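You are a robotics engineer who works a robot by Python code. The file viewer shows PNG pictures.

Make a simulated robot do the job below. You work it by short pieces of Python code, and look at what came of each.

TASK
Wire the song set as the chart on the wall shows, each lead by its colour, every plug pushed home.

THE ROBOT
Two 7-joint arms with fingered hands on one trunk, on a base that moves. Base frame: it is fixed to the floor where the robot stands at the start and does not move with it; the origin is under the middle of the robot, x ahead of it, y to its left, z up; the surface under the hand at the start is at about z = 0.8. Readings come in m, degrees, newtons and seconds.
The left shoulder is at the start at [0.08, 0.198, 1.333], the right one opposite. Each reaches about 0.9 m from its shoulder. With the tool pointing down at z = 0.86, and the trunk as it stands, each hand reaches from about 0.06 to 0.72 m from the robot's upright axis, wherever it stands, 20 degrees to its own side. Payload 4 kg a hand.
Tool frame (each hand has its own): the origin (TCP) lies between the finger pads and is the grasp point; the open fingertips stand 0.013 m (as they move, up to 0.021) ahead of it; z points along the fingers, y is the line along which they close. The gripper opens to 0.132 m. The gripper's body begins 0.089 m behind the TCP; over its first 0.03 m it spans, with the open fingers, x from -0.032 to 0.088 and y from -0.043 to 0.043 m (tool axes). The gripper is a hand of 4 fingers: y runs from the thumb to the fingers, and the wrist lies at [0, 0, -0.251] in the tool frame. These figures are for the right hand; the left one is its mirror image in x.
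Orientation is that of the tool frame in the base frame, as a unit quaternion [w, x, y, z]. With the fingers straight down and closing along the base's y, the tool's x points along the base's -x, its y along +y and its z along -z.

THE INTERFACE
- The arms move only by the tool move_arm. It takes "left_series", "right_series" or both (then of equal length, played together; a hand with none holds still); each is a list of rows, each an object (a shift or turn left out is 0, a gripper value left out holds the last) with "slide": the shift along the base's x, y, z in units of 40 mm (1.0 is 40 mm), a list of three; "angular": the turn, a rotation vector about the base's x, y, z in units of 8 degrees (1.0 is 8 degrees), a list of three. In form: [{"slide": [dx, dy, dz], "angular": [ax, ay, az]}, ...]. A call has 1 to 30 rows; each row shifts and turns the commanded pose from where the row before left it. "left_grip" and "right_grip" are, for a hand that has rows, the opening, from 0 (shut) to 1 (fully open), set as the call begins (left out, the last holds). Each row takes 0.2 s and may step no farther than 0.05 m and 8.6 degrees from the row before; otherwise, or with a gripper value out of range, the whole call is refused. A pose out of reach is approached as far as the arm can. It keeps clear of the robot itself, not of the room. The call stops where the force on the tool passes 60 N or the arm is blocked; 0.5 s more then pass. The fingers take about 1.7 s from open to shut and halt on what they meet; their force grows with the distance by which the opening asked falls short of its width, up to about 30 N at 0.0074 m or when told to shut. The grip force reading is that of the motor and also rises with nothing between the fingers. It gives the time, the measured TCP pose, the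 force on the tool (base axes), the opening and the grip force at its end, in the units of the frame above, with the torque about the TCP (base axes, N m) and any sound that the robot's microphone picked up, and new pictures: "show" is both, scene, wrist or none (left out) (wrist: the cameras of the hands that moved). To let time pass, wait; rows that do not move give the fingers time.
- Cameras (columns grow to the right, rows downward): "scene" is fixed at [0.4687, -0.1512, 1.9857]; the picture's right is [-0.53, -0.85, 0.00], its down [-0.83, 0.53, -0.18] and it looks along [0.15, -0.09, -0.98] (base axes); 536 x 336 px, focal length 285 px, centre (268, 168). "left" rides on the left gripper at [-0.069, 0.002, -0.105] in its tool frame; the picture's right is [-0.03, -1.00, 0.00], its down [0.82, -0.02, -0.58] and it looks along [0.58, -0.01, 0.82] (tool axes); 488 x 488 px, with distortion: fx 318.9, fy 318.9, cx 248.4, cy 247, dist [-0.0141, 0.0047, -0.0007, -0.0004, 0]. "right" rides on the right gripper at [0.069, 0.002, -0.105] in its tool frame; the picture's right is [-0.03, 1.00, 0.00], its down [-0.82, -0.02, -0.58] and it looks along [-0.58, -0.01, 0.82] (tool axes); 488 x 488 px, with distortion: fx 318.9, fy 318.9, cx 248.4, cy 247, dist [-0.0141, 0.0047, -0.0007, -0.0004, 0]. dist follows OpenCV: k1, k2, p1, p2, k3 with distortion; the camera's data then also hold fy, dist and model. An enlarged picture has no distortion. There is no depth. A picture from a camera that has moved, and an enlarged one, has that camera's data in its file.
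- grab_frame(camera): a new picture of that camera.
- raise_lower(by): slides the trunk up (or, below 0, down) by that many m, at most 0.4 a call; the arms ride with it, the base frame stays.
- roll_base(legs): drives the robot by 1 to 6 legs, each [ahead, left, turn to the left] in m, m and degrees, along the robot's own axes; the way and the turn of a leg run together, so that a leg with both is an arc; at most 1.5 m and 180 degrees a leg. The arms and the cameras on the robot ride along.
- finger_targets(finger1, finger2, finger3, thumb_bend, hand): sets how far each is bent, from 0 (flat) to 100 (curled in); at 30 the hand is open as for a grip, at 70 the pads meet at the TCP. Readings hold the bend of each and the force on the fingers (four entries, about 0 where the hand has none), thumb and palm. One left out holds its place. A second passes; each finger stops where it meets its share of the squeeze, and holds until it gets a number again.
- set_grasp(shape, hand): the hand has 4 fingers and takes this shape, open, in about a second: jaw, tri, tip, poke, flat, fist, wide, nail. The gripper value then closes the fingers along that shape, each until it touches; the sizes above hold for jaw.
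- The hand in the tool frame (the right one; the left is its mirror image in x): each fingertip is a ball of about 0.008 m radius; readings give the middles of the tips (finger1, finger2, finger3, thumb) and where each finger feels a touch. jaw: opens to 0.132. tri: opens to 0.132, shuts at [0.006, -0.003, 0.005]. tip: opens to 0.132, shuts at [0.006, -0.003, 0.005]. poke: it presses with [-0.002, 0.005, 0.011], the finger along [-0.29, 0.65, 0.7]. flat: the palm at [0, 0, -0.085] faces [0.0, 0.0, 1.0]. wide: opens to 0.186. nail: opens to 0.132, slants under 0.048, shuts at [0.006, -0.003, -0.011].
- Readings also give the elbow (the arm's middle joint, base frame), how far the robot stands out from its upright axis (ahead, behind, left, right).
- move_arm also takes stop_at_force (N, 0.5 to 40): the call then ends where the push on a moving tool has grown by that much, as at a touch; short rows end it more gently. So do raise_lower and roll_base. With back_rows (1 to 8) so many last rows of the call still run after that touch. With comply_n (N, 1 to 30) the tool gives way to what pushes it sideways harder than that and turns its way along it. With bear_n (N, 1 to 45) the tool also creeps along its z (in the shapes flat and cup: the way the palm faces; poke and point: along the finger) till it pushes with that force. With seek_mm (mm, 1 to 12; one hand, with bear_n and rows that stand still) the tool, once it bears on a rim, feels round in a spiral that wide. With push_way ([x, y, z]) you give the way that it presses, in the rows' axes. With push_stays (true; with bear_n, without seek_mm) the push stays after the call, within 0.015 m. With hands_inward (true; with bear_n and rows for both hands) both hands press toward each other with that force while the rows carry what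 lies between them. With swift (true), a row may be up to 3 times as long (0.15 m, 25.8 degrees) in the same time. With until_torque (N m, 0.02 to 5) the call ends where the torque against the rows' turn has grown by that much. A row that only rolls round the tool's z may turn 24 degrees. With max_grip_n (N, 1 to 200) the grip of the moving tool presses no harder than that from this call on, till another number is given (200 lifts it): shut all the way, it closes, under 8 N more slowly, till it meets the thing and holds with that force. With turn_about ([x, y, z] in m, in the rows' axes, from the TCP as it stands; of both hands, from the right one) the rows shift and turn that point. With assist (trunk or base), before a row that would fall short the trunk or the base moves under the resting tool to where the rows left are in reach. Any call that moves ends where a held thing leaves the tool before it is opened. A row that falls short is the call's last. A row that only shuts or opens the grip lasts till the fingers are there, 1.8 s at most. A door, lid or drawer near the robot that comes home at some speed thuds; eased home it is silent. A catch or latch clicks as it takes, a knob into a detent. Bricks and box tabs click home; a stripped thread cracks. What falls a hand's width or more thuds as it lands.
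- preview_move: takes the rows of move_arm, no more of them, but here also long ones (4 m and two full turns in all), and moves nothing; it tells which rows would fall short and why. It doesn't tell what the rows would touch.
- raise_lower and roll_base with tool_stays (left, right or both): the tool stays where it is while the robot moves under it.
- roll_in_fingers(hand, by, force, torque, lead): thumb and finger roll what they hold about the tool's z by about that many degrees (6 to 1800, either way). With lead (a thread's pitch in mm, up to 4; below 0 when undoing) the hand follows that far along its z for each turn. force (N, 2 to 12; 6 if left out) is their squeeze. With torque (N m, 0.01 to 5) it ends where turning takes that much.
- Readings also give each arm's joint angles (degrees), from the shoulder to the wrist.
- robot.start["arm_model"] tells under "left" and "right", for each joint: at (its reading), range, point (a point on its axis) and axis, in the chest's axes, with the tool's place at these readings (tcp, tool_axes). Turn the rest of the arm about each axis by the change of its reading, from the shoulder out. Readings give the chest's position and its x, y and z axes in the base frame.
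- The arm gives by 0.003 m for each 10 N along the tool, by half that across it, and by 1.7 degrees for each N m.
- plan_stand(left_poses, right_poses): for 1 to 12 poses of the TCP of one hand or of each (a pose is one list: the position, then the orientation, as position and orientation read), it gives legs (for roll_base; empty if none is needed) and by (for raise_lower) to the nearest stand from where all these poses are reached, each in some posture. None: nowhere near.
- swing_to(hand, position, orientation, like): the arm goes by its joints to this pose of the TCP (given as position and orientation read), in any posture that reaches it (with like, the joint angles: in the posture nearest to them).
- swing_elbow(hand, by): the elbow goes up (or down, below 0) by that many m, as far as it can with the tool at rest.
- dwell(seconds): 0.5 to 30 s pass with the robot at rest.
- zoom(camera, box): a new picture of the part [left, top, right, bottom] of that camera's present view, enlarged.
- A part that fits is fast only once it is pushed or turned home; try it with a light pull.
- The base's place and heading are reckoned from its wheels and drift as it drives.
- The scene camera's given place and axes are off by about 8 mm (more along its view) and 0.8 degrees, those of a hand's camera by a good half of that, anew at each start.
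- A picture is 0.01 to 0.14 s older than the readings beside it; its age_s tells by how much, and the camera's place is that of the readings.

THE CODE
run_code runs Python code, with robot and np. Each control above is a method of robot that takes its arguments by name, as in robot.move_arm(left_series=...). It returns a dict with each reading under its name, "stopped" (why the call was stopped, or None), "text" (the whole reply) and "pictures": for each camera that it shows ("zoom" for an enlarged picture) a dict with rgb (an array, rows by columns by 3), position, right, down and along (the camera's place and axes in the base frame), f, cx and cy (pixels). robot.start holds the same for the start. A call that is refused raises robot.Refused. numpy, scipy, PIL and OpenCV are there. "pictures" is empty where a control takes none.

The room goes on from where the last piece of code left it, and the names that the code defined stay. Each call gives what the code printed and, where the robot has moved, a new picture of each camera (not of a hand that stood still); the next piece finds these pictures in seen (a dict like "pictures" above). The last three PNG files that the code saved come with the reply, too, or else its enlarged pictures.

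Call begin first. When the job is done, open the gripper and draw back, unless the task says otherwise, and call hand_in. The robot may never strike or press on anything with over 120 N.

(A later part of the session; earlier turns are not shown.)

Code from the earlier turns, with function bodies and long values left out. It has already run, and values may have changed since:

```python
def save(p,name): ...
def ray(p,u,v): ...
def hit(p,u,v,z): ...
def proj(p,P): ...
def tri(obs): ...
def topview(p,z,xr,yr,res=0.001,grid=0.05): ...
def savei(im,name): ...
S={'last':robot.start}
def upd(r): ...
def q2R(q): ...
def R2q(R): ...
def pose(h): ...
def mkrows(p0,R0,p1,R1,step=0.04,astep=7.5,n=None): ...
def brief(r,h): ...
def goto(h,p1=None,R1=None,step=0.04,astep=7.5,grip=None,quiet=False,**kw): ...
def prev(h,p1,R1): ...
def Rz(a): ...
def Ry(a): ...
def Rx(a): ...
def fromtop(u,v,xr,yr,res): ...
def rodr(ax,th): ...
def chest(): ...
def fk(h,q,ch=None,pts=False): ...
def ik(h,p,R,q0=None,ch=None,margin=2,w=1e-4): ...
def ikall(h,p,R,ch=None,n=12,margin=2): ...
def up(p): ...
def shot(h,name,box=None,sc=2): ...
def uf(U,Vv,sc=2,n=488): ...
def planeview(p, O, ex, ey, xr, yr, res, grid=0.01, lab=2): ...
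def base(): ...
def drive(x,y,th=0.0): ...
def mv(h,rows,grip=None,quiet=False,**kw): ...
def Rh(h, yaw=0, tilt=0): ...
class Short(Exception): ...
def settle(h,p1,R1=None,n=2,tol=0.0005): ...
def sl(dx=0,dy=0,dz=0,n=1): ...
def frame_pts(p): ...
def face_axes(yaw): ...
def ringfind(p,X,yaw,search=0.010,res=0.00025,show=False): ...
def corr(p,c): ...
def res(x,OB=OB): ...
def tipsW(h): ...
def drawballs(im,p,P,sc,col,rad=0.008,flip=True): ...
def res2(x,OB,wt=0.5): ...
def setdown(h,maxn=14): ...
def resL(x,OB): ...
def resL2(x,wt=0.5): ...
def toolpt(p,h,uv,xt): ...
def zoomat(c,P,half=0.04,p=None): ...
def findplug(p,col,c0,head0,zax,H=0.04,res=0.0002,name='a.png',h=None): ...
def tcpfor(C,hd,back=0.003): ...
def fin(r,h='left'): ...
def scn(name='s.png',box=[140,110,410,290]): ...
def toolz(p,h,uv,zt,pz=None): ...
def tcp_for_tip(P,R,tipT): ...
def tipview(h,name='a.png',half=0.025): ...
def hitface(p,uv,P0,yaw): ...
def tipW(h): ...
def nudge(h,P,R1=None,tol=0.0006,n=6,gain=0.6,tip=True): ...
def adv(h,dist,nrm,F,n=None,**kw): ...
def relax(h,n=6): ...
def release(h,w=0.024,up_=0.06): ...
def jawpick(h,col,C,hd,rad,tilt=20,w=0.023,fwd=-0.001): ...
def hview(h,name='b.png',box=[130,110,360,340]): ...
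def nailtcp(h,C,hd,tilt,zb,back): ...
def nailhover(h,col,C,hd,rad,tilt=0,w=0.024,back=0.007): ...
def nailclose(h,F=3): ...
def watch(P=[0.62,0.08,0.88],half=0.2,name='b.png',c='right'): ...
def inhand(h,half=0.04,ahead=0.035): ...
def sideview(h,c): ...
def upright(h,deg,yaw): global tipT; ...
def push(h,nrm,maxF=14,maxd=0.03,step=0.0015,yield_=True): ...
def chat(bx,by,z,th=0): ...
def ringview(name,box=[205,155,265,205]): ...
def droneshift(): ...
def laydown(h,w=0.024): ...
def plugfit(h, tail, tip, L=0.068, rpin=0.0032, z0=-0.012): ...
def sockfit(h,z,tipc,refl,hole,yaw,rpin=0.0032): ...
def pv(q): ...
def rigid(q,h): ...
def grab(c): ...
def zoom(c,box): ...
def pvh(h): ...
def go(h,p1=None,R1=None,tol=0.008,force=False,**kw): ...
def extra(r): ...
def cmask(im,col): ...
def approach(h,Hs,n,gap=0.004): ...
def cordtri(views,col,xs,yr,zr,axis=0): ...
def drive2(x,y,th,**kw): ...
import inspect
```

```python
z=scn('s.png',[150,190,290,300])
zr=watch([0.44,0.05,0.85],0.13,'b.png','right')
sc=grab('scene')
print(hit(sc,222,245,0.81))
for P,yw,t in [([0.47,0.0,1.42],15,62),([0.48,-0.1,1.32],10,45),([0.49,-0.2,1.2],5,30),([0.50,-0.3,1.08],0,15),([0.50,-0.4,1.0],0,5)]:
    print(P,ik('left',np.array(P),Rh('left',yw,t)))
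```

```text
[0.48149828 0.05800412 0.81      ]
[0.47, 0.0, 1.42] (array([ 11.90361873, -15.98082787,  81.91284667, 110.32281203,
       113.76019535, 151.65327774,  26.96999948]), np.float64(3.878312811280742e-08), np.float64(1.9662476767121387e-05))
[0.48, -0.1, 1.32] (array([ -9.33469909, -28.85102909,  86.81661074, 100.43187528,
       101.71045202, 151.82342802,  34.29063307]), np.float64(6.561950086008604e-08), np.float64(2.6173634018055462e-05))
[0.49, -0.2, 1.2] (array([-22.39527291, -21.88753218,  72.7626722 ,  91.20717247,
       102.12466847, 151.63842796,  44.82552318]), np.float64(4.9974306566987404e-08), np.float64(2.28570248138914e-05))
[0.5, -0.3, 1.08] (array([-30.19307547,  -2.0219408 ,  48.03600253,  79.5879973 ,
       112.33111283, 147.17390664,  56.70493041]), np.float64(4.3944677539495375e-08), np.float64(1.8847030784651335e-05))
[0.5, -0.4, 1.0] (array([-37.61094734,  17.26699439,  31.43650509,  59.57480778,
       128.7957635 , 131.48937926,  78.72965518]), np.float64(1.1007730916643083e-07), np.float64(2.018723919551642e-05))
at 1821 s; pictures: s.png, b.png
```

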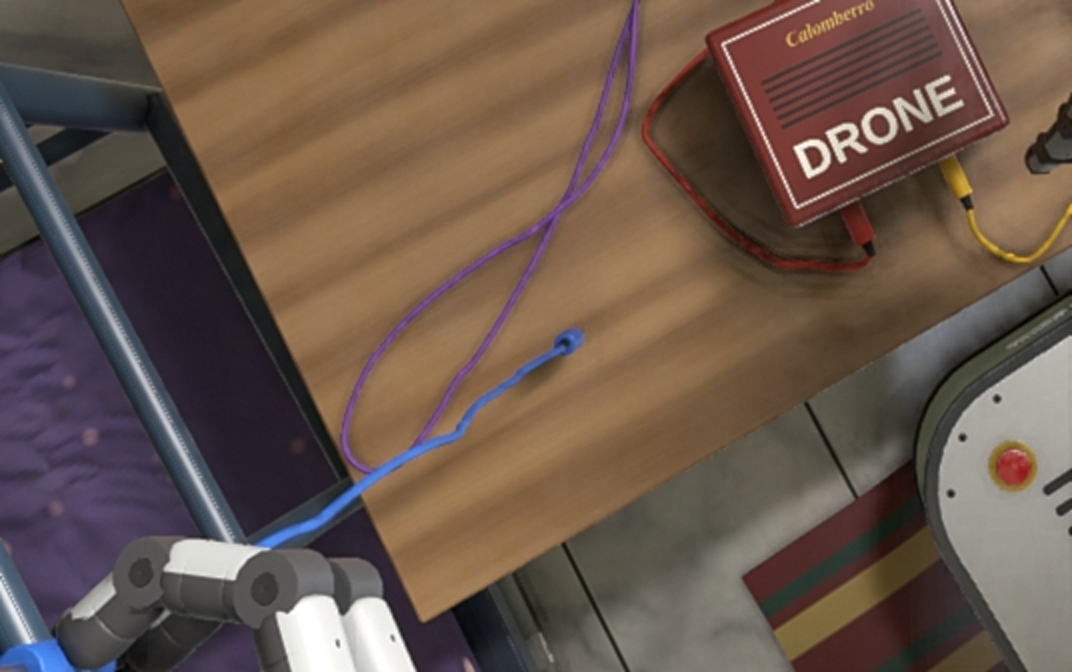

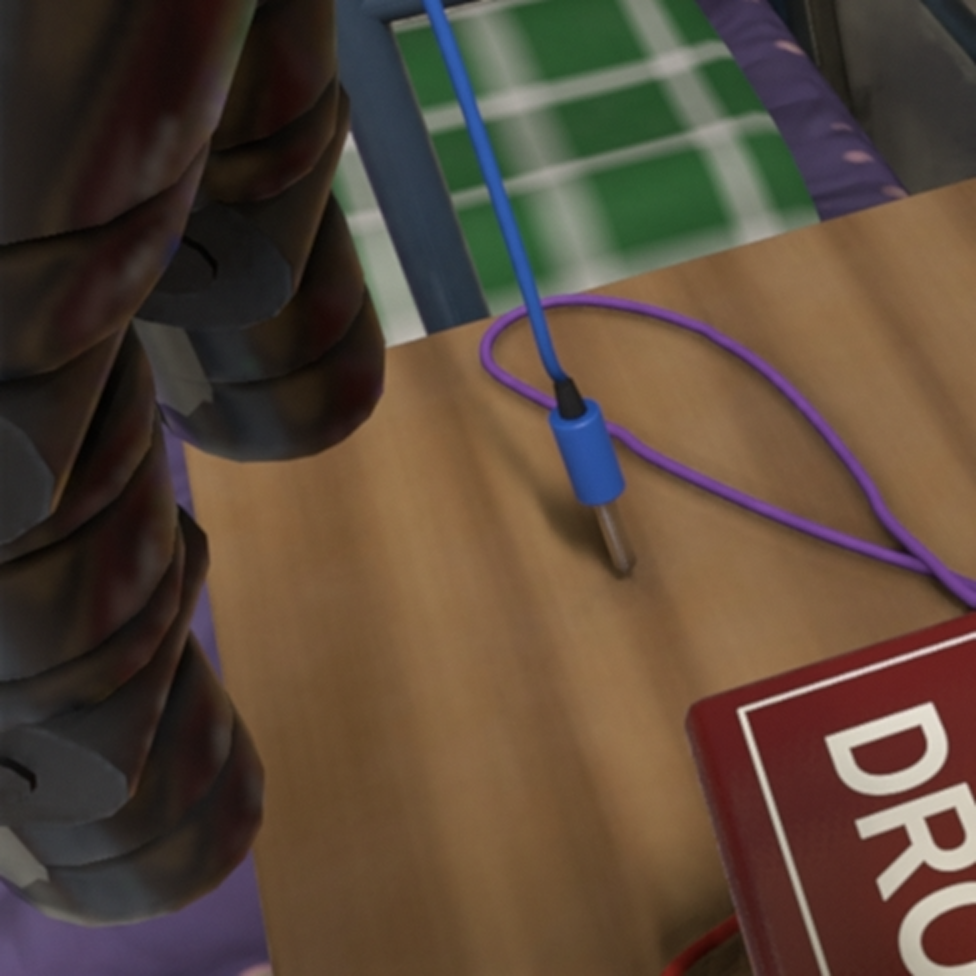

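```python
go('right',[0.36,-0.50,1.13],Rh('right',60,20),step=0.03)
go('left',[0.462,0.0,1.495],Rh('left',15,72),step=0.008)
go('left',[0.462,-0.08,1.465],Rh('left',12,68),step=0.008)
scn('a.png',[180,170,300,270])
go('left',[0.465,-0.14,1.40],Rh('left',10,58),step=0.008)
scn('s.png',[180,170,300,270])
```

```text
!! right hand out of reach, approached as far as the arm can: row 7 (row 7: the arm would meet the robot's body; short by 0.028 m and 1.0 degrees)
  right pos [ 0.3872 -0.4494  1.1213] F [-0.4, -0.8, -0.3] T [0.01, 0.01, 0.01] w 0.1309 gf 0.0 J [6.3, -51.8, 87.9, 88.9, 132.3, 155.8, -33.3] stopped: None
   err mm [27.2 50.6 -8.7] deg 1.16
Traceback (most recent call last):
  File "code187", line 1, in <module>
    go('right',[0.36,-0.50,1.13],Rh('right',60,20),step=0.03)
    ~~^^^^^^^^^^^^^^^^^^^^^^^^^^^^^^^^^^^^^^^^^^^^^^^^^^^^^^^
  File "code145", line 12, in go
    return _go0(h,p1,R1,tol=tol,**kw)
  File "code20", line 7, in go
    raise Short('%s short/stopped: %s'%(h,r['stopped']))
Short: right short/stopped: None
at 1826 s; pictures: scene, right
```

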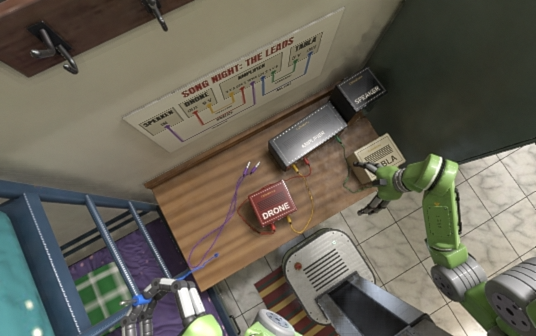

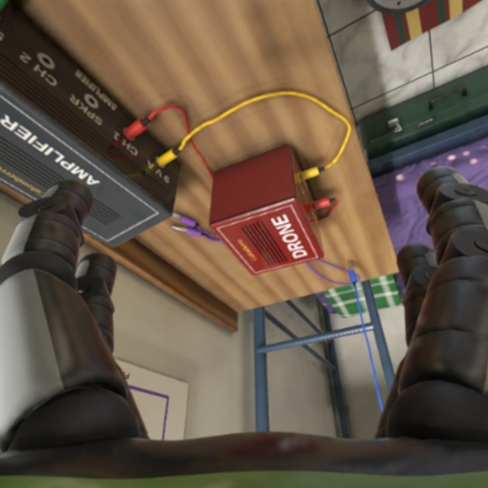

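```python
upd(robot.dwell(seconds=2))
sc=grab('scene')
scn('a.png',[190,220,260,280])
watch([0.45,0.07,0.85],0.09,'b.png','right')
print(pose('left')[0])
```

```text
[0.4647 0.0789 1.5119]
at 1834 s; pictures: scene, a.png, b.png
```

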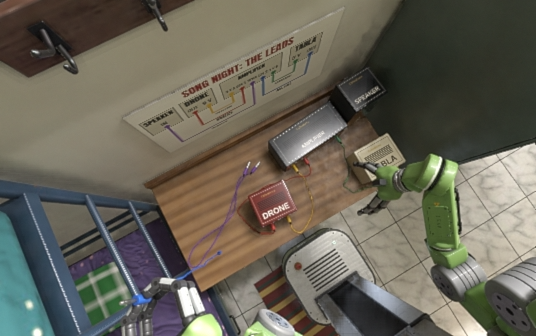

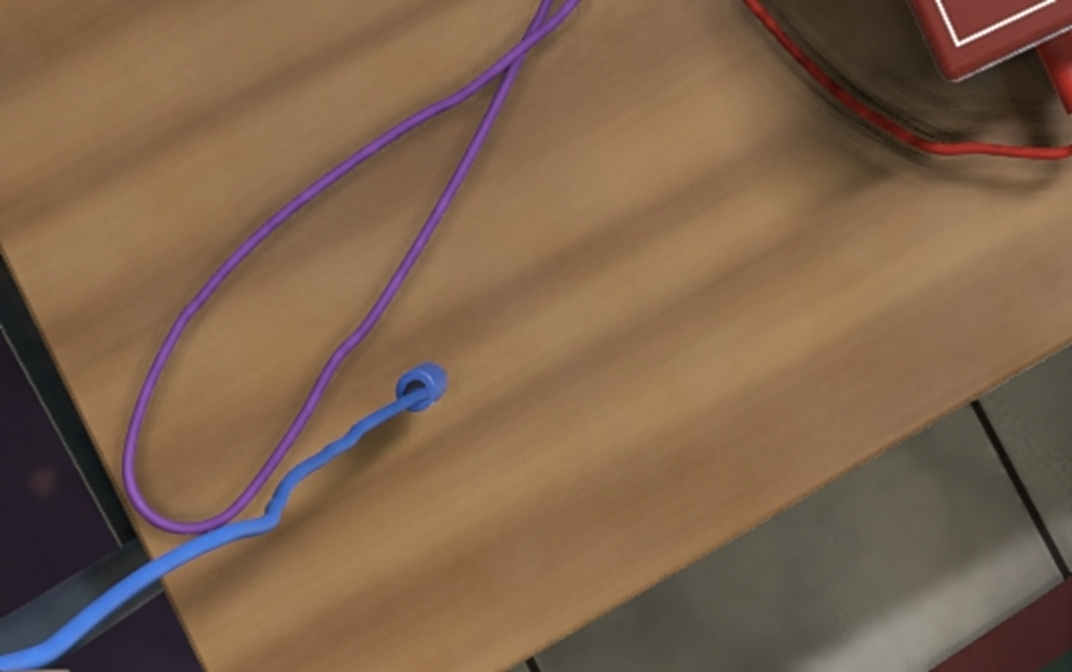

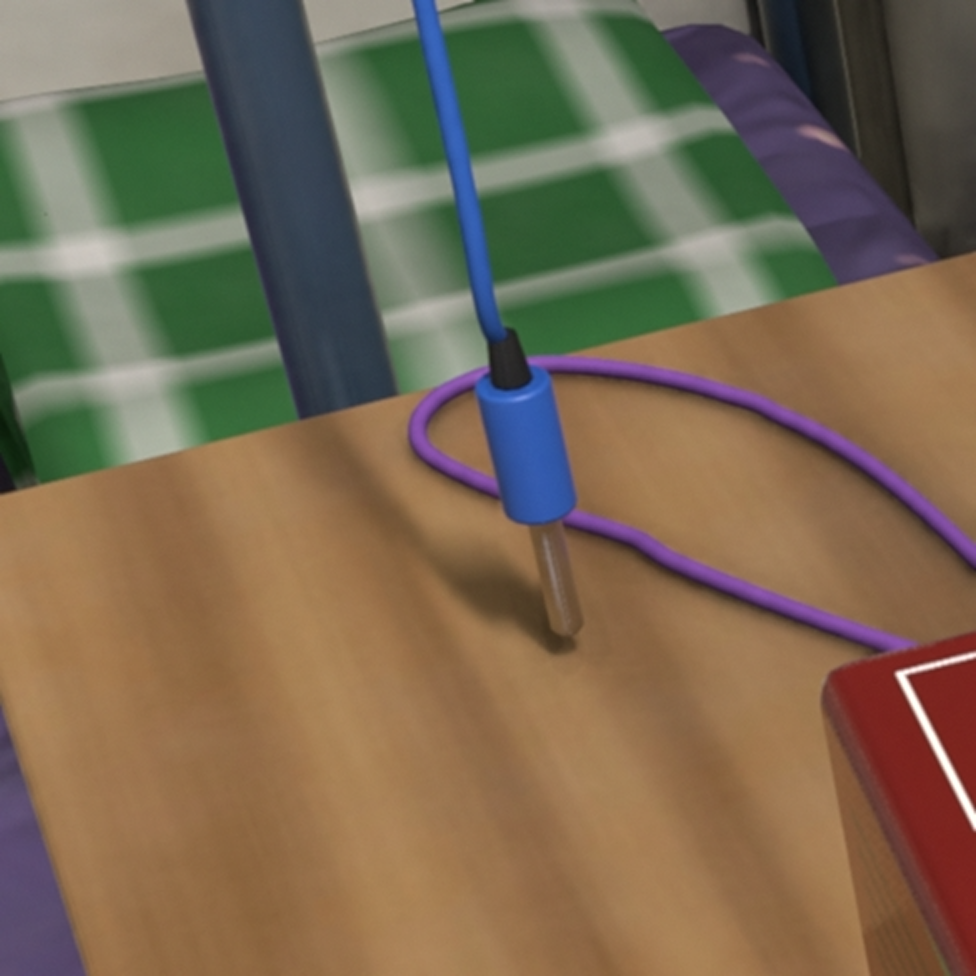

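```python
go('left',[0.465,0.06,1.505],Rh('left',20,73),step=0.004)
go('left',[0.465,-0.01,1.492],Rh('left',15,72),step=0.008)
go('left',[0.465,-0.08,1.465],Rh('left',12,68),step=0.008)
watch([0.45,0.05,0.85],0.09,'a.png','right')
go('left',[0.465,-0.14,1.40],Rh('left',10,58),step=0.008)
watch([0.45,0.05,0.85],0.09,'b.png','right')
scn('s.png',[180,170,300,270])
```

```text
left pos [0.4652 0.0585 1.5049] F [-0.1, 0.2, -0.5] T [0.01, -0.03, -0.02] w 0.0015 gf 30.0 J [24.5, -1.9, 81.4, 105.7, 125.8, 146.1, 31.8] stopped: None
   err mm [ 0.2 -1.5 -0.1] deg 0.4
  left pos [ 0.4656 -0.0083  1.491 ] F [0.0, 0.3, -0.8] T [-0.02, -0.03, 0.02] w 0.0015 gf 29.5 J [9.6, -10.0, 86.9, 107.2, 114.9, 147.4, 29.7] stopped: None
   err mm [ 0.6  1.7 -1. ] deg 0.43
  left pos [ 0.4652 -0.0804  1.4657] F [-0.1, 0.2, -0.6] T [0.0, -0.03, 0.01] w 0.0015 gf 30.1 J [-12.0, -17.2, 88.9, 108.1, 98.4, 145.1, 32.5] stopped: None
   err mm [ 0.2 -0.4  0.7] deg 0.32
  left pos [ 0.4646 -0.1404  1.399 ] F [0.4, 0.1, 0.5] T [-0.01, 0.0, -0.01] w 0.0015 gf 30.5 J [-25.0, -23.8, 88.5, 104.5, 87.8, 148.4, 36.1] stopped: None
   err mm [-0.4 -0.4 -1. ] deg 0.21
at 1848 s; pictures: scene, left, a.png, b.png, s.png
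```

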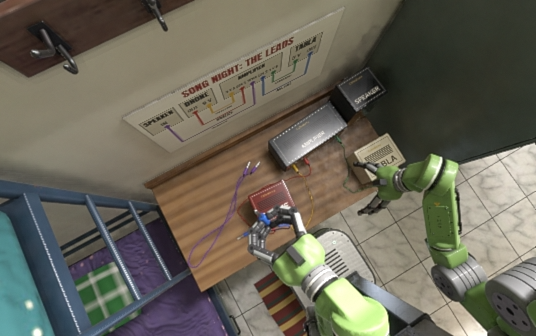

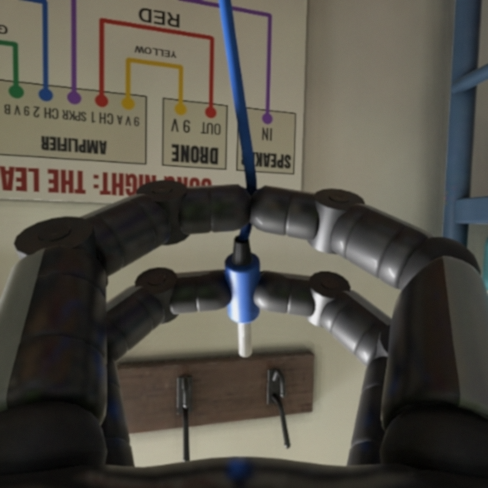

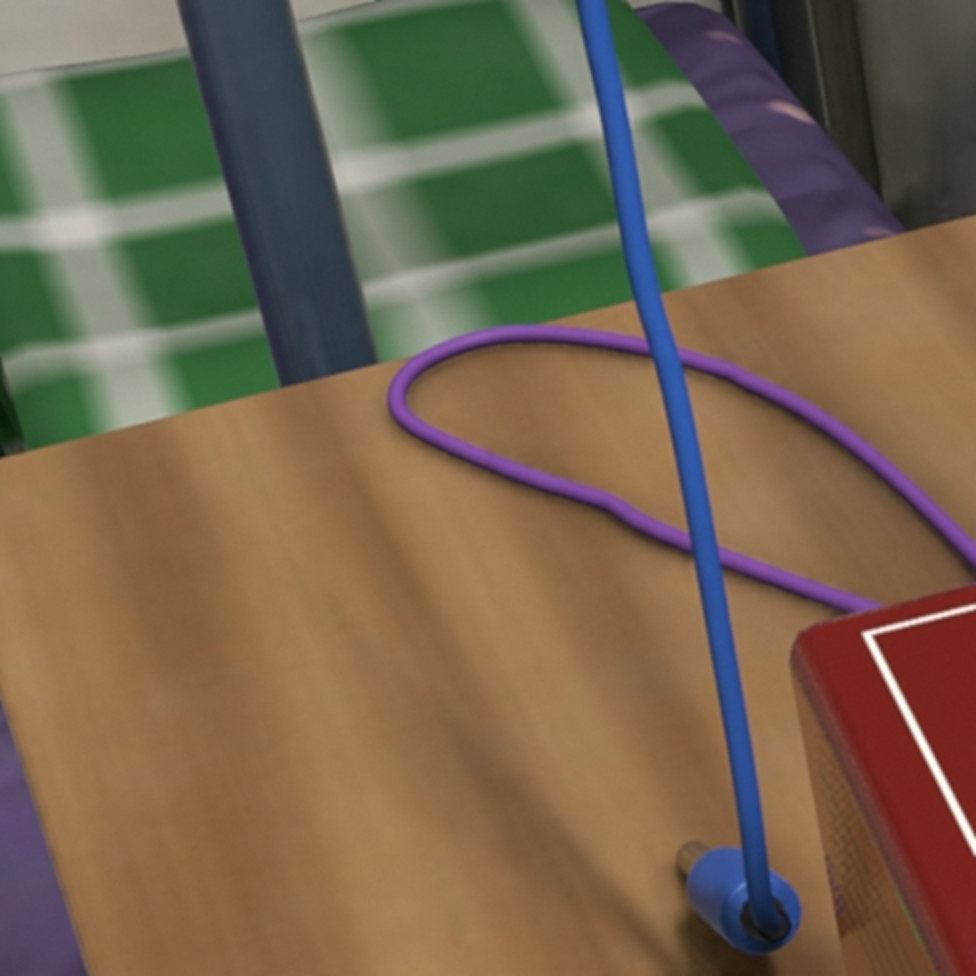

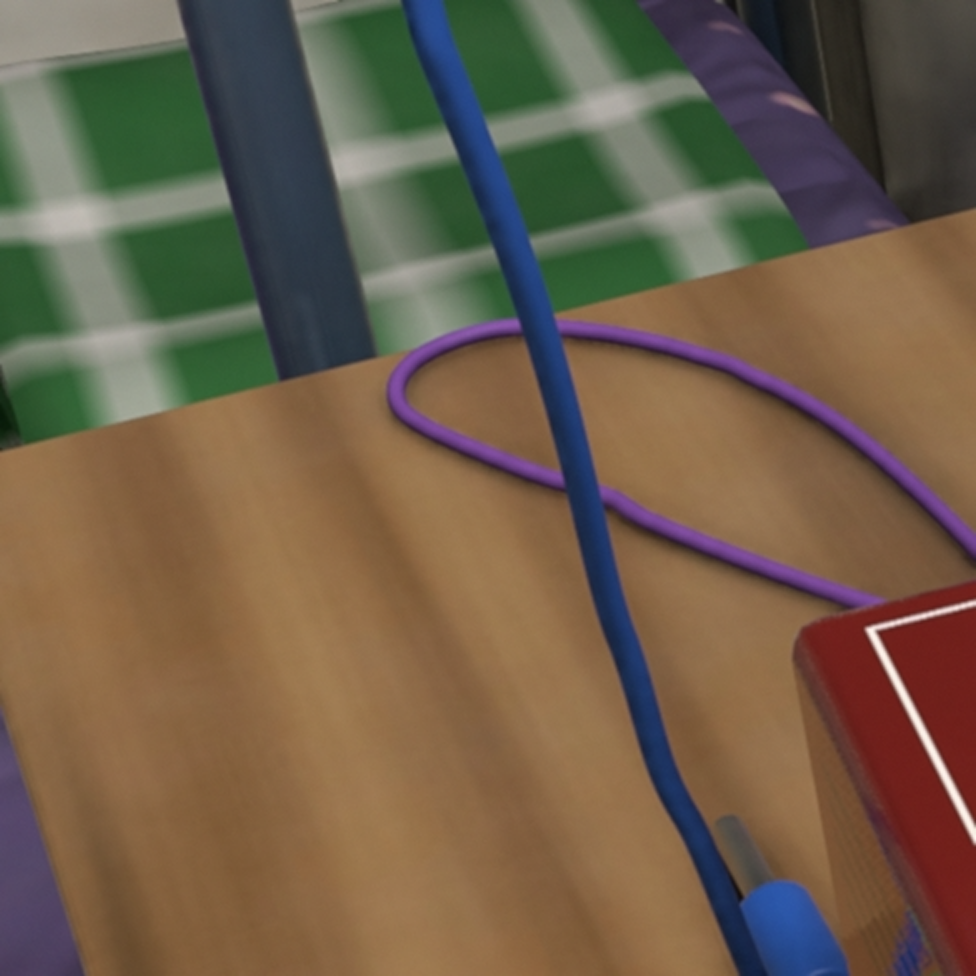

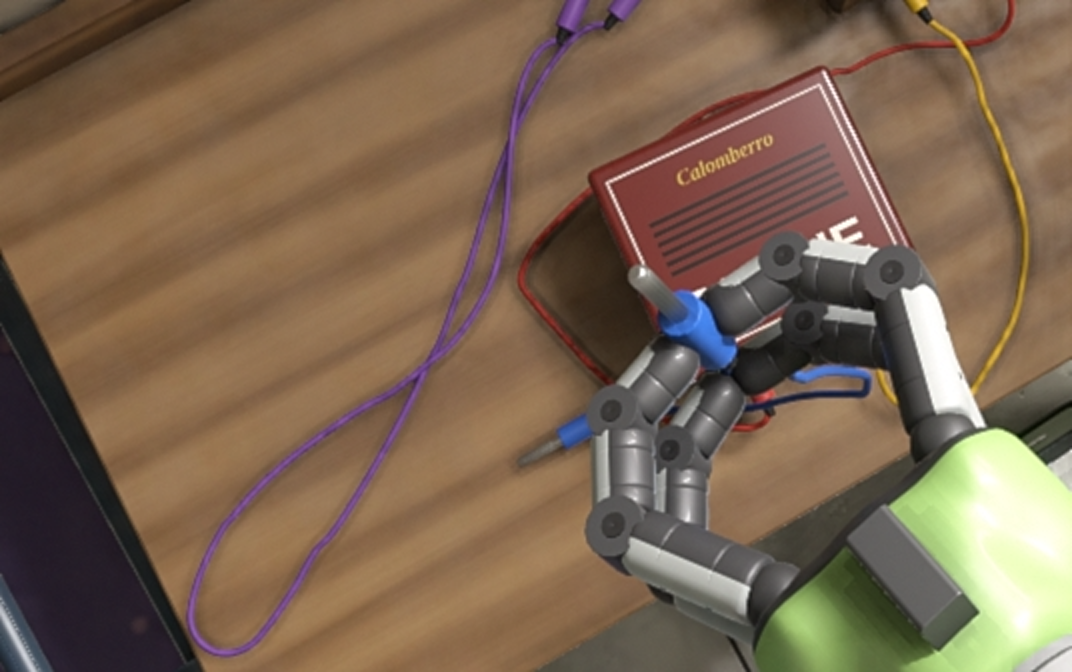

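```python
go('left',[0.465,-0.08,1.465],Rh('left',12,68),step=0.01)
go('left',[0.465,-0.04,1.52],Rh('left',15,73),step=0.008)
go('left',[0.455,0.10,1.525],Rh('left',20,74),step=0.008)
upd(robot.dwell(seconds=4))
watch([0.45,0.08,0.85],0.1,'a.png','right')
go('left',[0.455,0.10,1.507],Rh('left',20,73),step=0.004)
go('left',[0.455,0.07,1.497],Rh('left',20,72),step=0.004)
go('left',[0.455,0.045,1.46],Rh('left',18,68),step=0.005)
watch([0.45,0.08,0.85],0.1,'b.png','right')
scn('s.png',[180,190,300,290])
```

```text
left pos [ 0.4646 -0.0795  1.4655] F [0.2, -0.7, -0.9] T [-0.02, -0.01, 0.01] w 0.0015 gf 29.8 J [-12.0, -16.6, 89.0, 107.6, 97.2, 146.2, 31.3] stopped: None
   err mm [-0.4  0.5  0.5] deg 0.08
  left pos [ 0.4648 -0.04    1.5207] F [-0.9, -0.9, 0.1] T [-0.03, -0.01, 0.01] w 0.0015 gf 29.9 J [-2.7, -6.8, 91.7, 101.6, 100.6, 148.9, 27.1] stopped: None
   err mm [-0.2  0.   0.7] deg 0.23
  left pos [0.4572 0.0997 1.5236] F [0.1, 0.5, -0.4] T [0.0, 0.0, 0.0] w 0.0015 gf 29.6 J [37.1, 6.8, 78.2, 102.5, 136.8, 149.3, 31.0] stopped: None
   err mm [ 2.2 -0.3 -1.4] deg 0.33
  left pos [0.4537 0.0995 1.5071] F [0.3, 0.0, -0.3] T [-0.01, -0.02, 0.03] w 0.0015 gf 29.5 J [37.7, 4.5, 75.4, 106.9, 138.3, 148.4, 31.9] stopped: None
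   err mm [-1.3 -0.5  0.1] deg 0.65
  left pos [0.4561 0.0702 1.4965] F [-0.2, -0.1, -0.4] T [0.0, 0.0, 0.0] w 0.0014 gf 30.1 J [28.7, -2.6, 81.6, 106.3, 127.2, 149.6, 29.3] stopped: None
   err mm [ 1.1  0.2 -0.5] deg 0.42
  left pos [0.4552 0.0473 1.46  ] F [-0.1, 0.0, 0.2] T [-0.01, 0.05, 0.02] w 0.0014 gf 30.2 J [24.4, -10.4, 82.3, 109.7, 123.7, 151.1, 27.2] stopped: None
   err mm [0.2 2.3 0. ] deg 0.5
at 1872 s; pictures: scene, left, a.png, b.png, s.png
```

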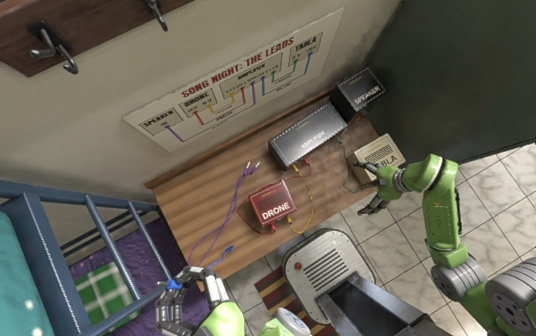

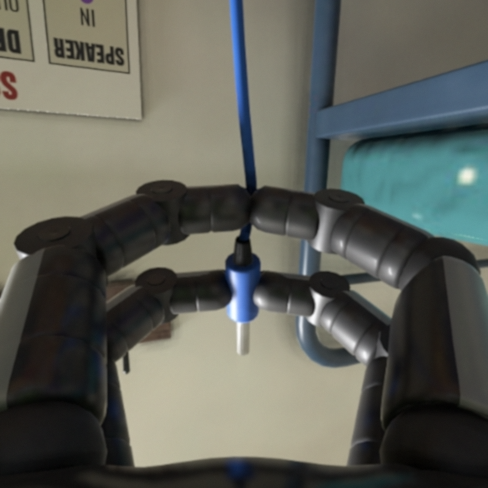

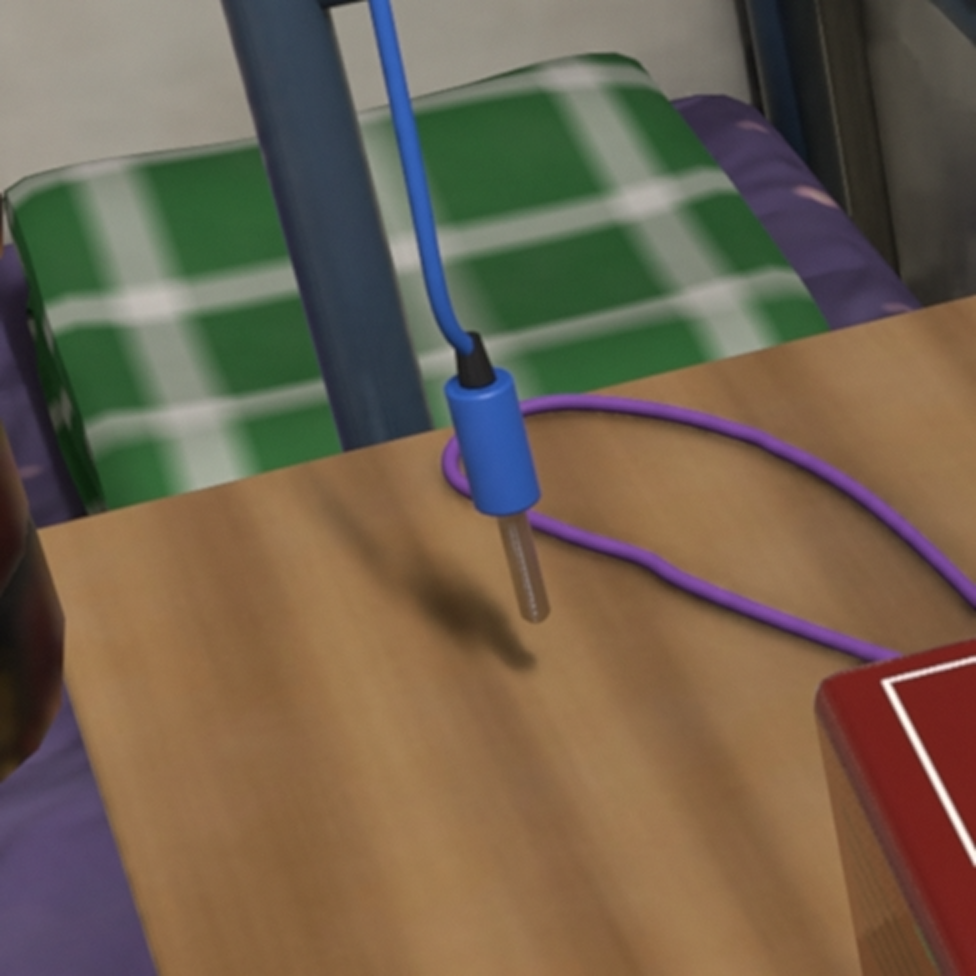

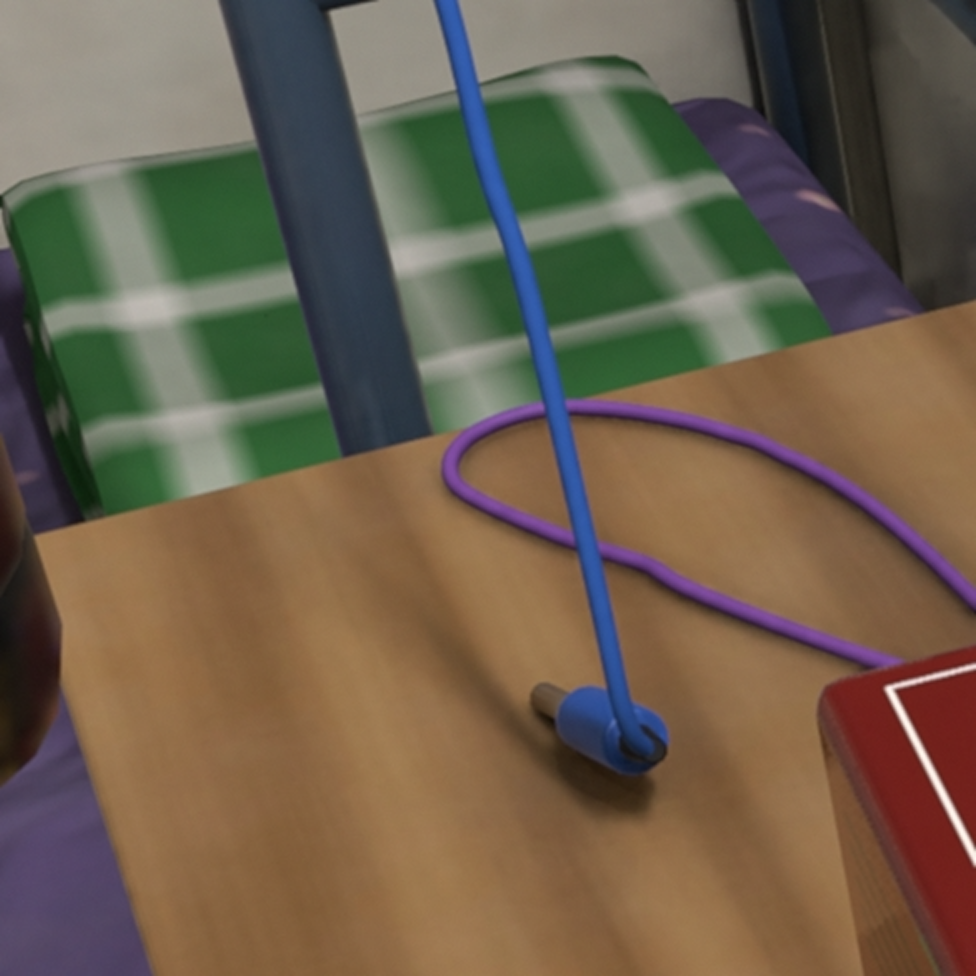

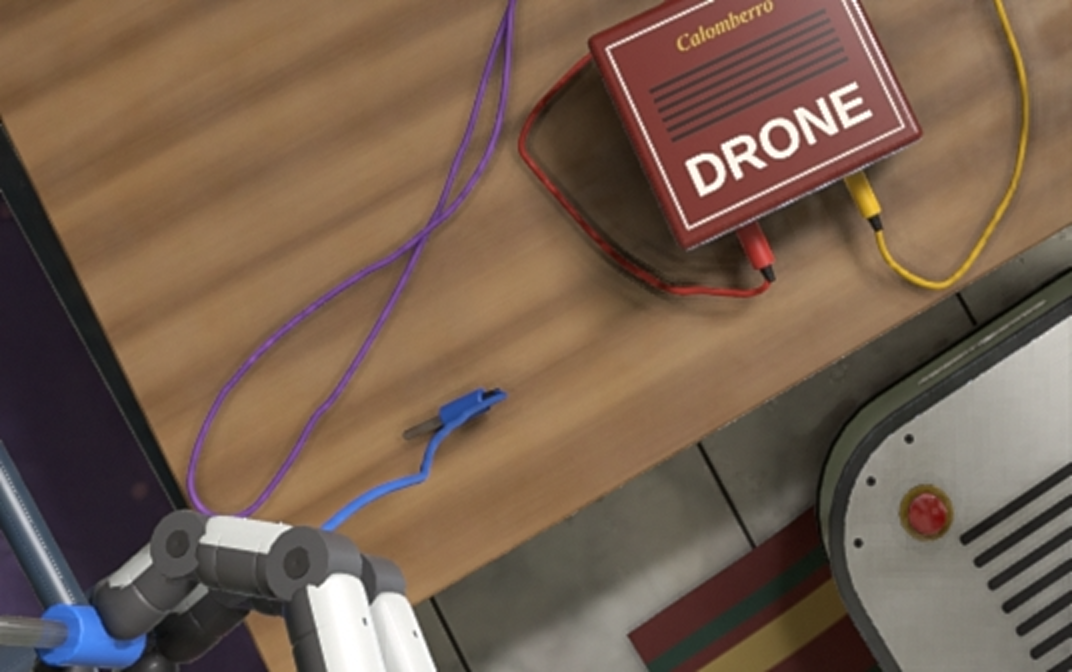

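```python
go('left',[0.47,0.0,1.40],Rh('left',15,58),step=0.008)
go('left',[0.49,-0.10,1.34],Rh('left',10,48),step=0.012)
go('right',[0.40,-0.50,1.10],Rh('right',20,15),grip=0.25,step=0.03)
go('right',[0.37,-0.64,1.10],Rh('right',0,15),step=0.03)
go('left',[0.52,-0.2,1.27],Rh('left',5,40),step=0.012)
go('left',[0.53,-0.3,1.17],Rh('left',2,28),step=0.012)
scn('s.png',[180,130,400,290])
```

```text
left pos [ 0.4688 -0.0025  1.4   ] F [0.0, -0.5, -0.8] T [0.02, 0.0, -0.01] w 0.0014 gf 29.8 J [11.8, -19.5, 84.1, 107.9, 113.4, 152.0, 27.3] stopped: None
   err mm [-1.2 -2.5  0. ] deg 0.39
  left pos [ 0.4908 -0.0984  1.3395] F [-0.8, 0.3, -0.5] T [-0.01, 0.03, 0.01] w 0.0014 gf 30.5 J [-9.1, -24.4, 86.1, 99.3, 102.1, 150.8, 33.8] stopped: None
   err mm [ 0.8  1.6 -0.5] deg 0.39
   !! right hand out of reach, approached as far as the arm can: row 2 (row 2: the arm would meet the robot's body; short by 0.009 m and 6.0 degrees)
  right pos [ 0.3891 -0.4595  1.1178] F [0.0, -1.3, -0.3] T [-0.01, -0.03, -0.01] w 0.103 gf 0.0 J [6.7, -48.7, 84.7, 91.8, 124.9, 162.4, -32.7] stopped: None
   err mm [-10.9  40.5  17.8] deg 33.04
Traceback (most recent call last):
  File "code191", line 3, in <module>
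    go('right',[0.40,-0.50,1.10],Rh('right',20,15),grip=0.25,step=0.03)
    ~~^^^^^^^^^^^^^^^^^^^^^^^^^^^^^^^^^^^^^^^^^^^^^^^^^^^^^^^^^^^^^^^^^
  File "code145", line 12, in go
    return _go0(h,p1,R1,tol=tol,**kw)
  File "code20", line 7, in go
    raise Short('%s short/stopped: %s'%(h,r['stopped']))
Short: right short/stopped: None
at 1880 s; pictures: scene, right, left
```

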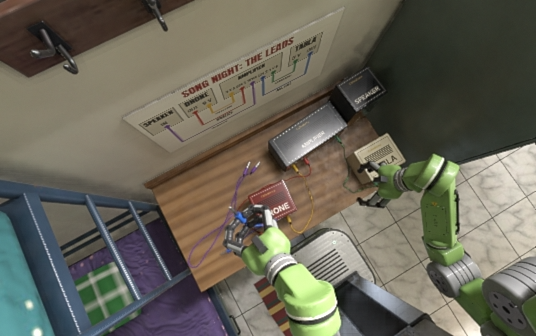

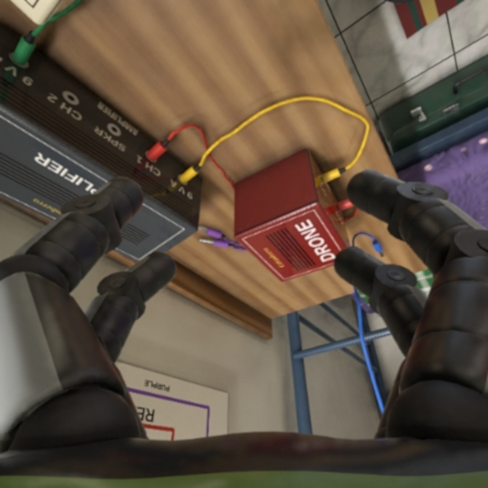

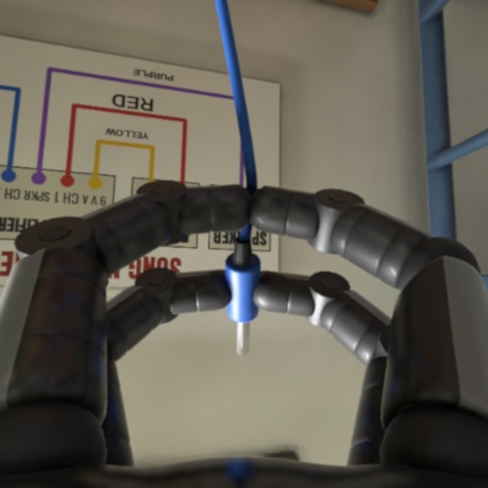

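```python
go('right',[0.44,-0.48,1.11],Rh('right',40,35),grip=0.25,step=0.03)
go('right',[0.44,-0.64,1.11],Rh('right',0,40),step=0.03)
go('left',[0.52,-0.2,1.27],Rh('left',5,40),step=0.012)
go('left',[0.53,-0.3,1.17],Rh('left',2,28),step=0.012)
scn('s.png',[180,130,400,290])
```

```text
!! right hand out of reach, approached as far as the arm can: row 1 (row 1: the arm would meet the robot's body; short by 0.018 m and 7.0 degrees)
  right pos [ 0.3888 -0.4585  1.1188] F [0.2, 0.8, -0.5] T [-0.04, 0.02, -0.02] w 0.0317 gf 0.1 J [6.6, -48.5, 84.7, 91.6, 124.8, 162.4, -32.7] stopped: None
   err mm [-51.2  21.5   8.8] deg 21.44
Traceback (most recent call last):
  File "code192", line 1, in <module>
    go('right',[0.44,-0.48,1.11],Rh('right',40,35),grip=0.25,step=0.03)
    ~~^^^^^^^^^^^^^^^^^^^^^^^^^^^^^^^^^^^^^^^^^^^^^^^^^^^^^^^^^^^^^^^^^
  File "code145", line 12, in go
    return _go0(h,p1,R1,tol=tol,**kw)
  File "code20", line 7, in go
    raise Short('%s short/stopped: %s'%(h,r['stopped']))
Short: right short/stopped: None
at 1882 s; pictures: scene, right
```

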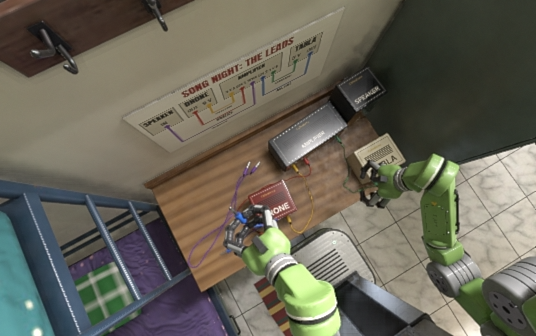

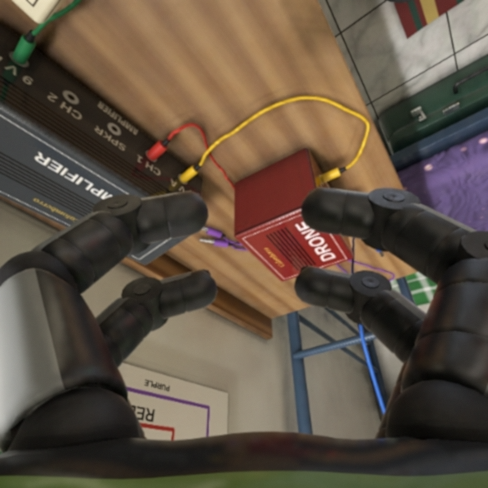

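```python
print(S['last']['right_elbow'],S['last']['left_elbow'])
p,R=pose('right')
prev('right',p+np.array([0.06,0,0]),R)
prev('right',p+np.array([0.06,0,-0.05]),Rh('right',50,10))
prev('right',np.array([0.48,-0.6,1.06]),Rh('right',10,10))
```

```text
[0.0811, -0.4906, 1.1973] [0.1771, -0.1105, 1.2309]
every row is in reach
right fingertips at the last pose, as now bent (base frame): [[0.417, -0.46, 1.123], [0.439, -0.433, 1.134], [0.478, -0.462, 1.134], [0.457, -0.489, 1.122]]
every row is in reach
right fingertips at the last pose, as now bent (base frame): [[0.418, -0.457, 1.075], [0.441, -0.431, 1.082], [0.479, -0.462, 1.082], [0.456, -0.489, 1.075]]
right hand would fall short: row 1, 2, 3, 4 (row 1: the arm would meet the robot's body; short by 0.045 m and 10.0 degrees; another posture of the arm reaches the last pose; with assist the robot looks for a place from which the rows are in reach)
right fingertips at the last pose, as now bent (base frame): [[0.457, -0.579, 1.067], [0.492, -0.573, 1.073], [0.5, -0.622, 1.073], [0.466, -0.628, 1.066]]
at 1882 s; pictures: scene
```

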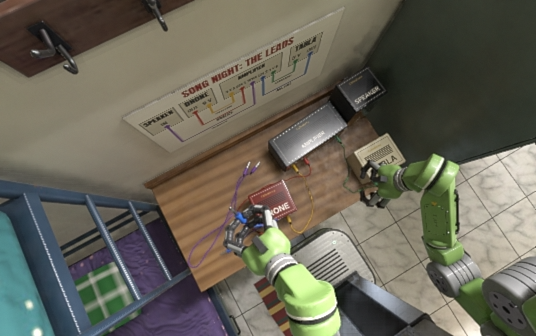

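```python
p,R=pose('right')
go('right',p+np.array([0.08,0,-0.03]),R,step=0.02)
r=upd(robot.swing_elbow(hand='right',by=0.04)); print(r['right_elbow'],r['right_joint angles'])
prev('right',np.array([0.48,-0.55,1.08]),Rh('right',10,20))
prev('right',np.array([0.44,-0.64,1.10]),Rh('right',0,30))
```

```text
right pos [ 0.4706 -0.4584  1.0881] F [0.1, -0.2, 0.1] T [0.02, -0.01, -0.01] w 0.0314 gf 0.1 J [5.2, -27.3, 74.2, 76.8, 136.0, 149.0, -21.0] stopped: None
   err mm [ 1.8  0.1 -0.7] deg 0.27
[0.1359, -0.4916, 1.2244] [5.1, -36.6, 89.3, 63.7, 146.0, 134.7, -12.3]
every row is in reach
right fingertips at the last pose, as now bent (base frame): [[0.454, -0.529, 1.084], [0.488, -0.524, 1.096], [0.496, -0.573, 1.096], [0.463, -0.578, 1.083]]
every row is in reach
right fingertips at the last pose, as now bent (base frame): [[0.418, -0.615, 1.1], [0.449, -0.616, 1.118], [0.449, -0.665, 1.118], [0.418, -0.665, 1.099]]
at 1885 s; pictures: scene, right
```

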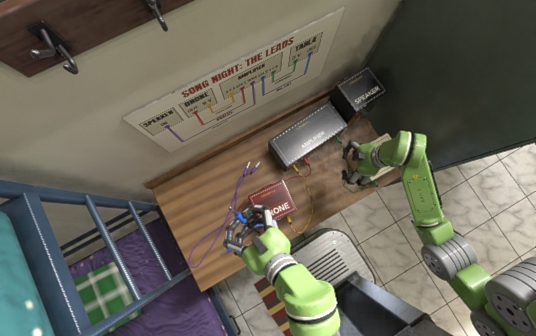

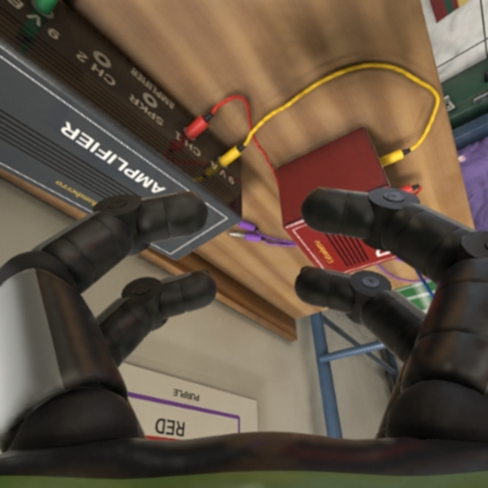

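```python
go('right',[0.43,-0.66,1.15],Rh('right',0,38),step=0.03)
print(S['last']['right_elbow'])
go('left',[0.52,-0.2,1.27],Rh('left',5,40),step=0.012)
go('left',[0.53,-0.3,1.17],Rh('left',2,28),step=0.012)
inhand('left')
scn('s.png',[180,130,400,290])
```

```text
!! stopped in row 4 (right hand): the arm was blocked (arm near the robot's body); the commanded pose is now the measured one
  right pos [ 0.4571 -0.5167  1.1075] F [0.1, -0.2, -0.5] T [0.0, 0.0, -0.01] w 0.0314 gf 0.0 J [16.0, -41.8, 85.5, 80.4, 147.9, 136.1, -6.6] stopped: stopped in row 4 (right hand): the arm was blocked (arm near the robot's body); the commanded pose is now the measured one
   err mm [ 27.1 143.3 -42.5] deg 39.79
Traceback (most recent call last):
  File "code195", line 1, in <module>
    go('right',[0.43,-0.66,1.15],Rh('right',0,38),step=0.03)
    ~~^^^^^^^^^^^^^^^^^^^^^^^^^^^^^^^^^^^^^^^^^^^^^^^^^^^^^^
  File "code145", line 12, in go
    return _go0(h,p1,R1,tol=tol,**kw)
  File "code20", line 7, in go
    raise Short('%s short/stopped: %s'%(h,r['stopped']))
Short: right short/stopped: stopped in row 4 (right hand): the arm was blocked (arm near the robot's body); the commanded pose is now the measured one
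at 1886 s; pictures: scene, right
```

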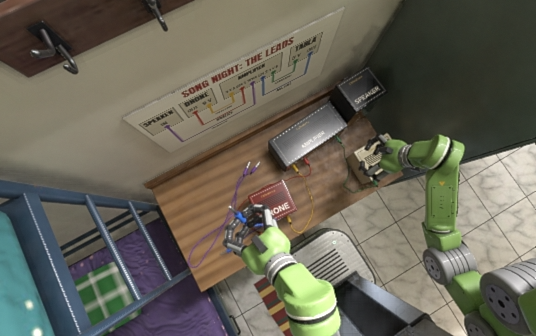

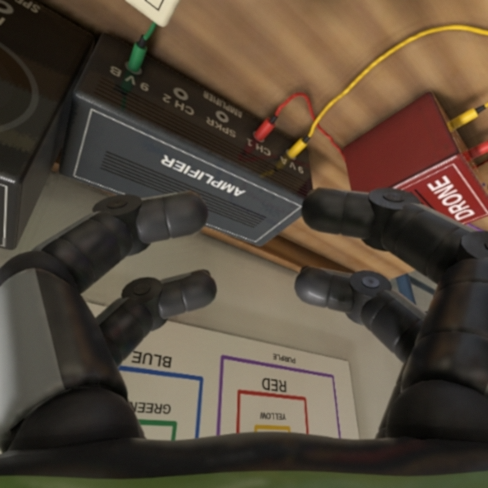

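```python
print(S['last']['text'])
print(robot.start['right_joint angles'],robot.start['right_position'],robot.start['right_elbow'])
print(robot.start['arm_model']['right'])
scn('s.png',[330,110,536,336])
```

```text
time: 1885.8
left_position: [0.4915, -0.0984, 1.338]
left_orientation: [-0.036, 0.911, 0.076, 0.405]
left_ft_force: [-0.1, 0.5, 0.3]
left_ft_torque: [0.02, -0.01, 0.03]
left_width: 0.0014
left_grasp_force: 29.9
left_shape: nail
left_bend: [76.0, 74.0, 74.0, 85.0]
left_finger forces: [0.0, 27.0, 26.8, 0.1, 0.0, 0.1]
left_fingertips: [[-0.0183, 0.0052, -0.0111], [0.0179, 0.0118, -0.0121], [0.0179, -0.0114, -0.0128], [-0.0184, -0.0084, -0.0108]]
left_touch: [-, [0.0175, 0.007, -0.0111], [0.0191, -0.006, -0.0109], -]
left_joint angles: [-9.1, -24.3, 89.8, 96.1, 100.6, 152.4, 32.4]
left_elbow: [0.1765, -0.111, 1.2304]
right_position: [0.4571, -0.5167, 1.1075]
right_orientation: [0.201, -0.317, 0.925, 0.054]
right_ft_force: [0.1, -0.2, -0.5]
right_ft_torque: [0.0, 0.0, -0.01]
right_width: 0.0314
right_grasp_force: 0.0
right_shape: nail
right_bend: [65.0, 65.0, 64.0, 49.0]
right_finger forces: [0.0, 0.0, 0.0, 0.1, 0.0, 0.0]
right_fingertips: [[0.0177, 0.0246, -0.0103], [-0.018, 0.0245, -0.0113], [-0.0185, -0.0249, -0.0107], [0.0177, -0.0245, -0.0099]]
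right_joint angles: [16.0, -41.8, 85.5, 80.4, 147.9, 136.1, -6.6]
right_elbow: [0.1098, -0.5003, 1.2011]
right joints allow a turn about the tool's z of: [190.0, 0.0]
trunk travel left (down, up): [-0.829, 0.011]
robot x, y, heading: [0.0006, -0.2911, -0.1]
stands out: [0.514, 0.275, 0.276, 0.337]
chest position: [0.0019, -0.293, 1.4207]
chest axes: [[1.0, -0.0003, -0.0019], [0.0003, 1.0, -0.0001], [0.0019, 0.0001, 1.0]]
stops so far: 2
stopped in row 4 (right hand): the arm was blocked (arm near the robot's body); the commanded pose is now the measured one
[-4.4, -59.9, 93.8, 83.7, 107.4, 162.2, 21.8] [0.3457, -0.1768, 0.9881] [0.0568, -0.1994, 1.1296]
{'at': [-4.38, -59.93, 93.85, 83.71, 107.41, 162.18, 21.78], 'range': [[-107.0, 107.0], [-66.0, 124.0], [-26.0, 95.0], [2.0, 147.0], [-164.0, 164.0], [-164.0, 164.0], [-172.0, 172.0]], 'point': [[0.0787, -0.1973, 0.1003], [0.0788, -0.1973, 0.0002], [-0.066, -0.2084, -0.084], [0.0573, -0.199, -0.2032], [0.1602, -0.1911, -0.1897], [0.3434, -0.177, -0.0933], [0.3435, -0.177, -0.1633]], 'axis': [[0.0009, -0.0002, -1.0], [0.0764, -0.9971, 0.0003], [0.0764, -0.9971, 0.0003], [0.0764, -0.9971, 0.0003], [0.8829, 0.0678, 0.4646], [0.8046, 0.3213, -0.4994], [0.001, -0.0001, -1.0]], 'slides': [False, False, False, False, False, False, False], 'tcp': [0.3437, -0.177, -0.3447], 'tool_axes': [[-1.0, 0.0, -0.001], [0.0, 1.0, -0.0001], [0.001, -0.0001, -1.0]]}
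at 1886 s; pictures: s.png
```

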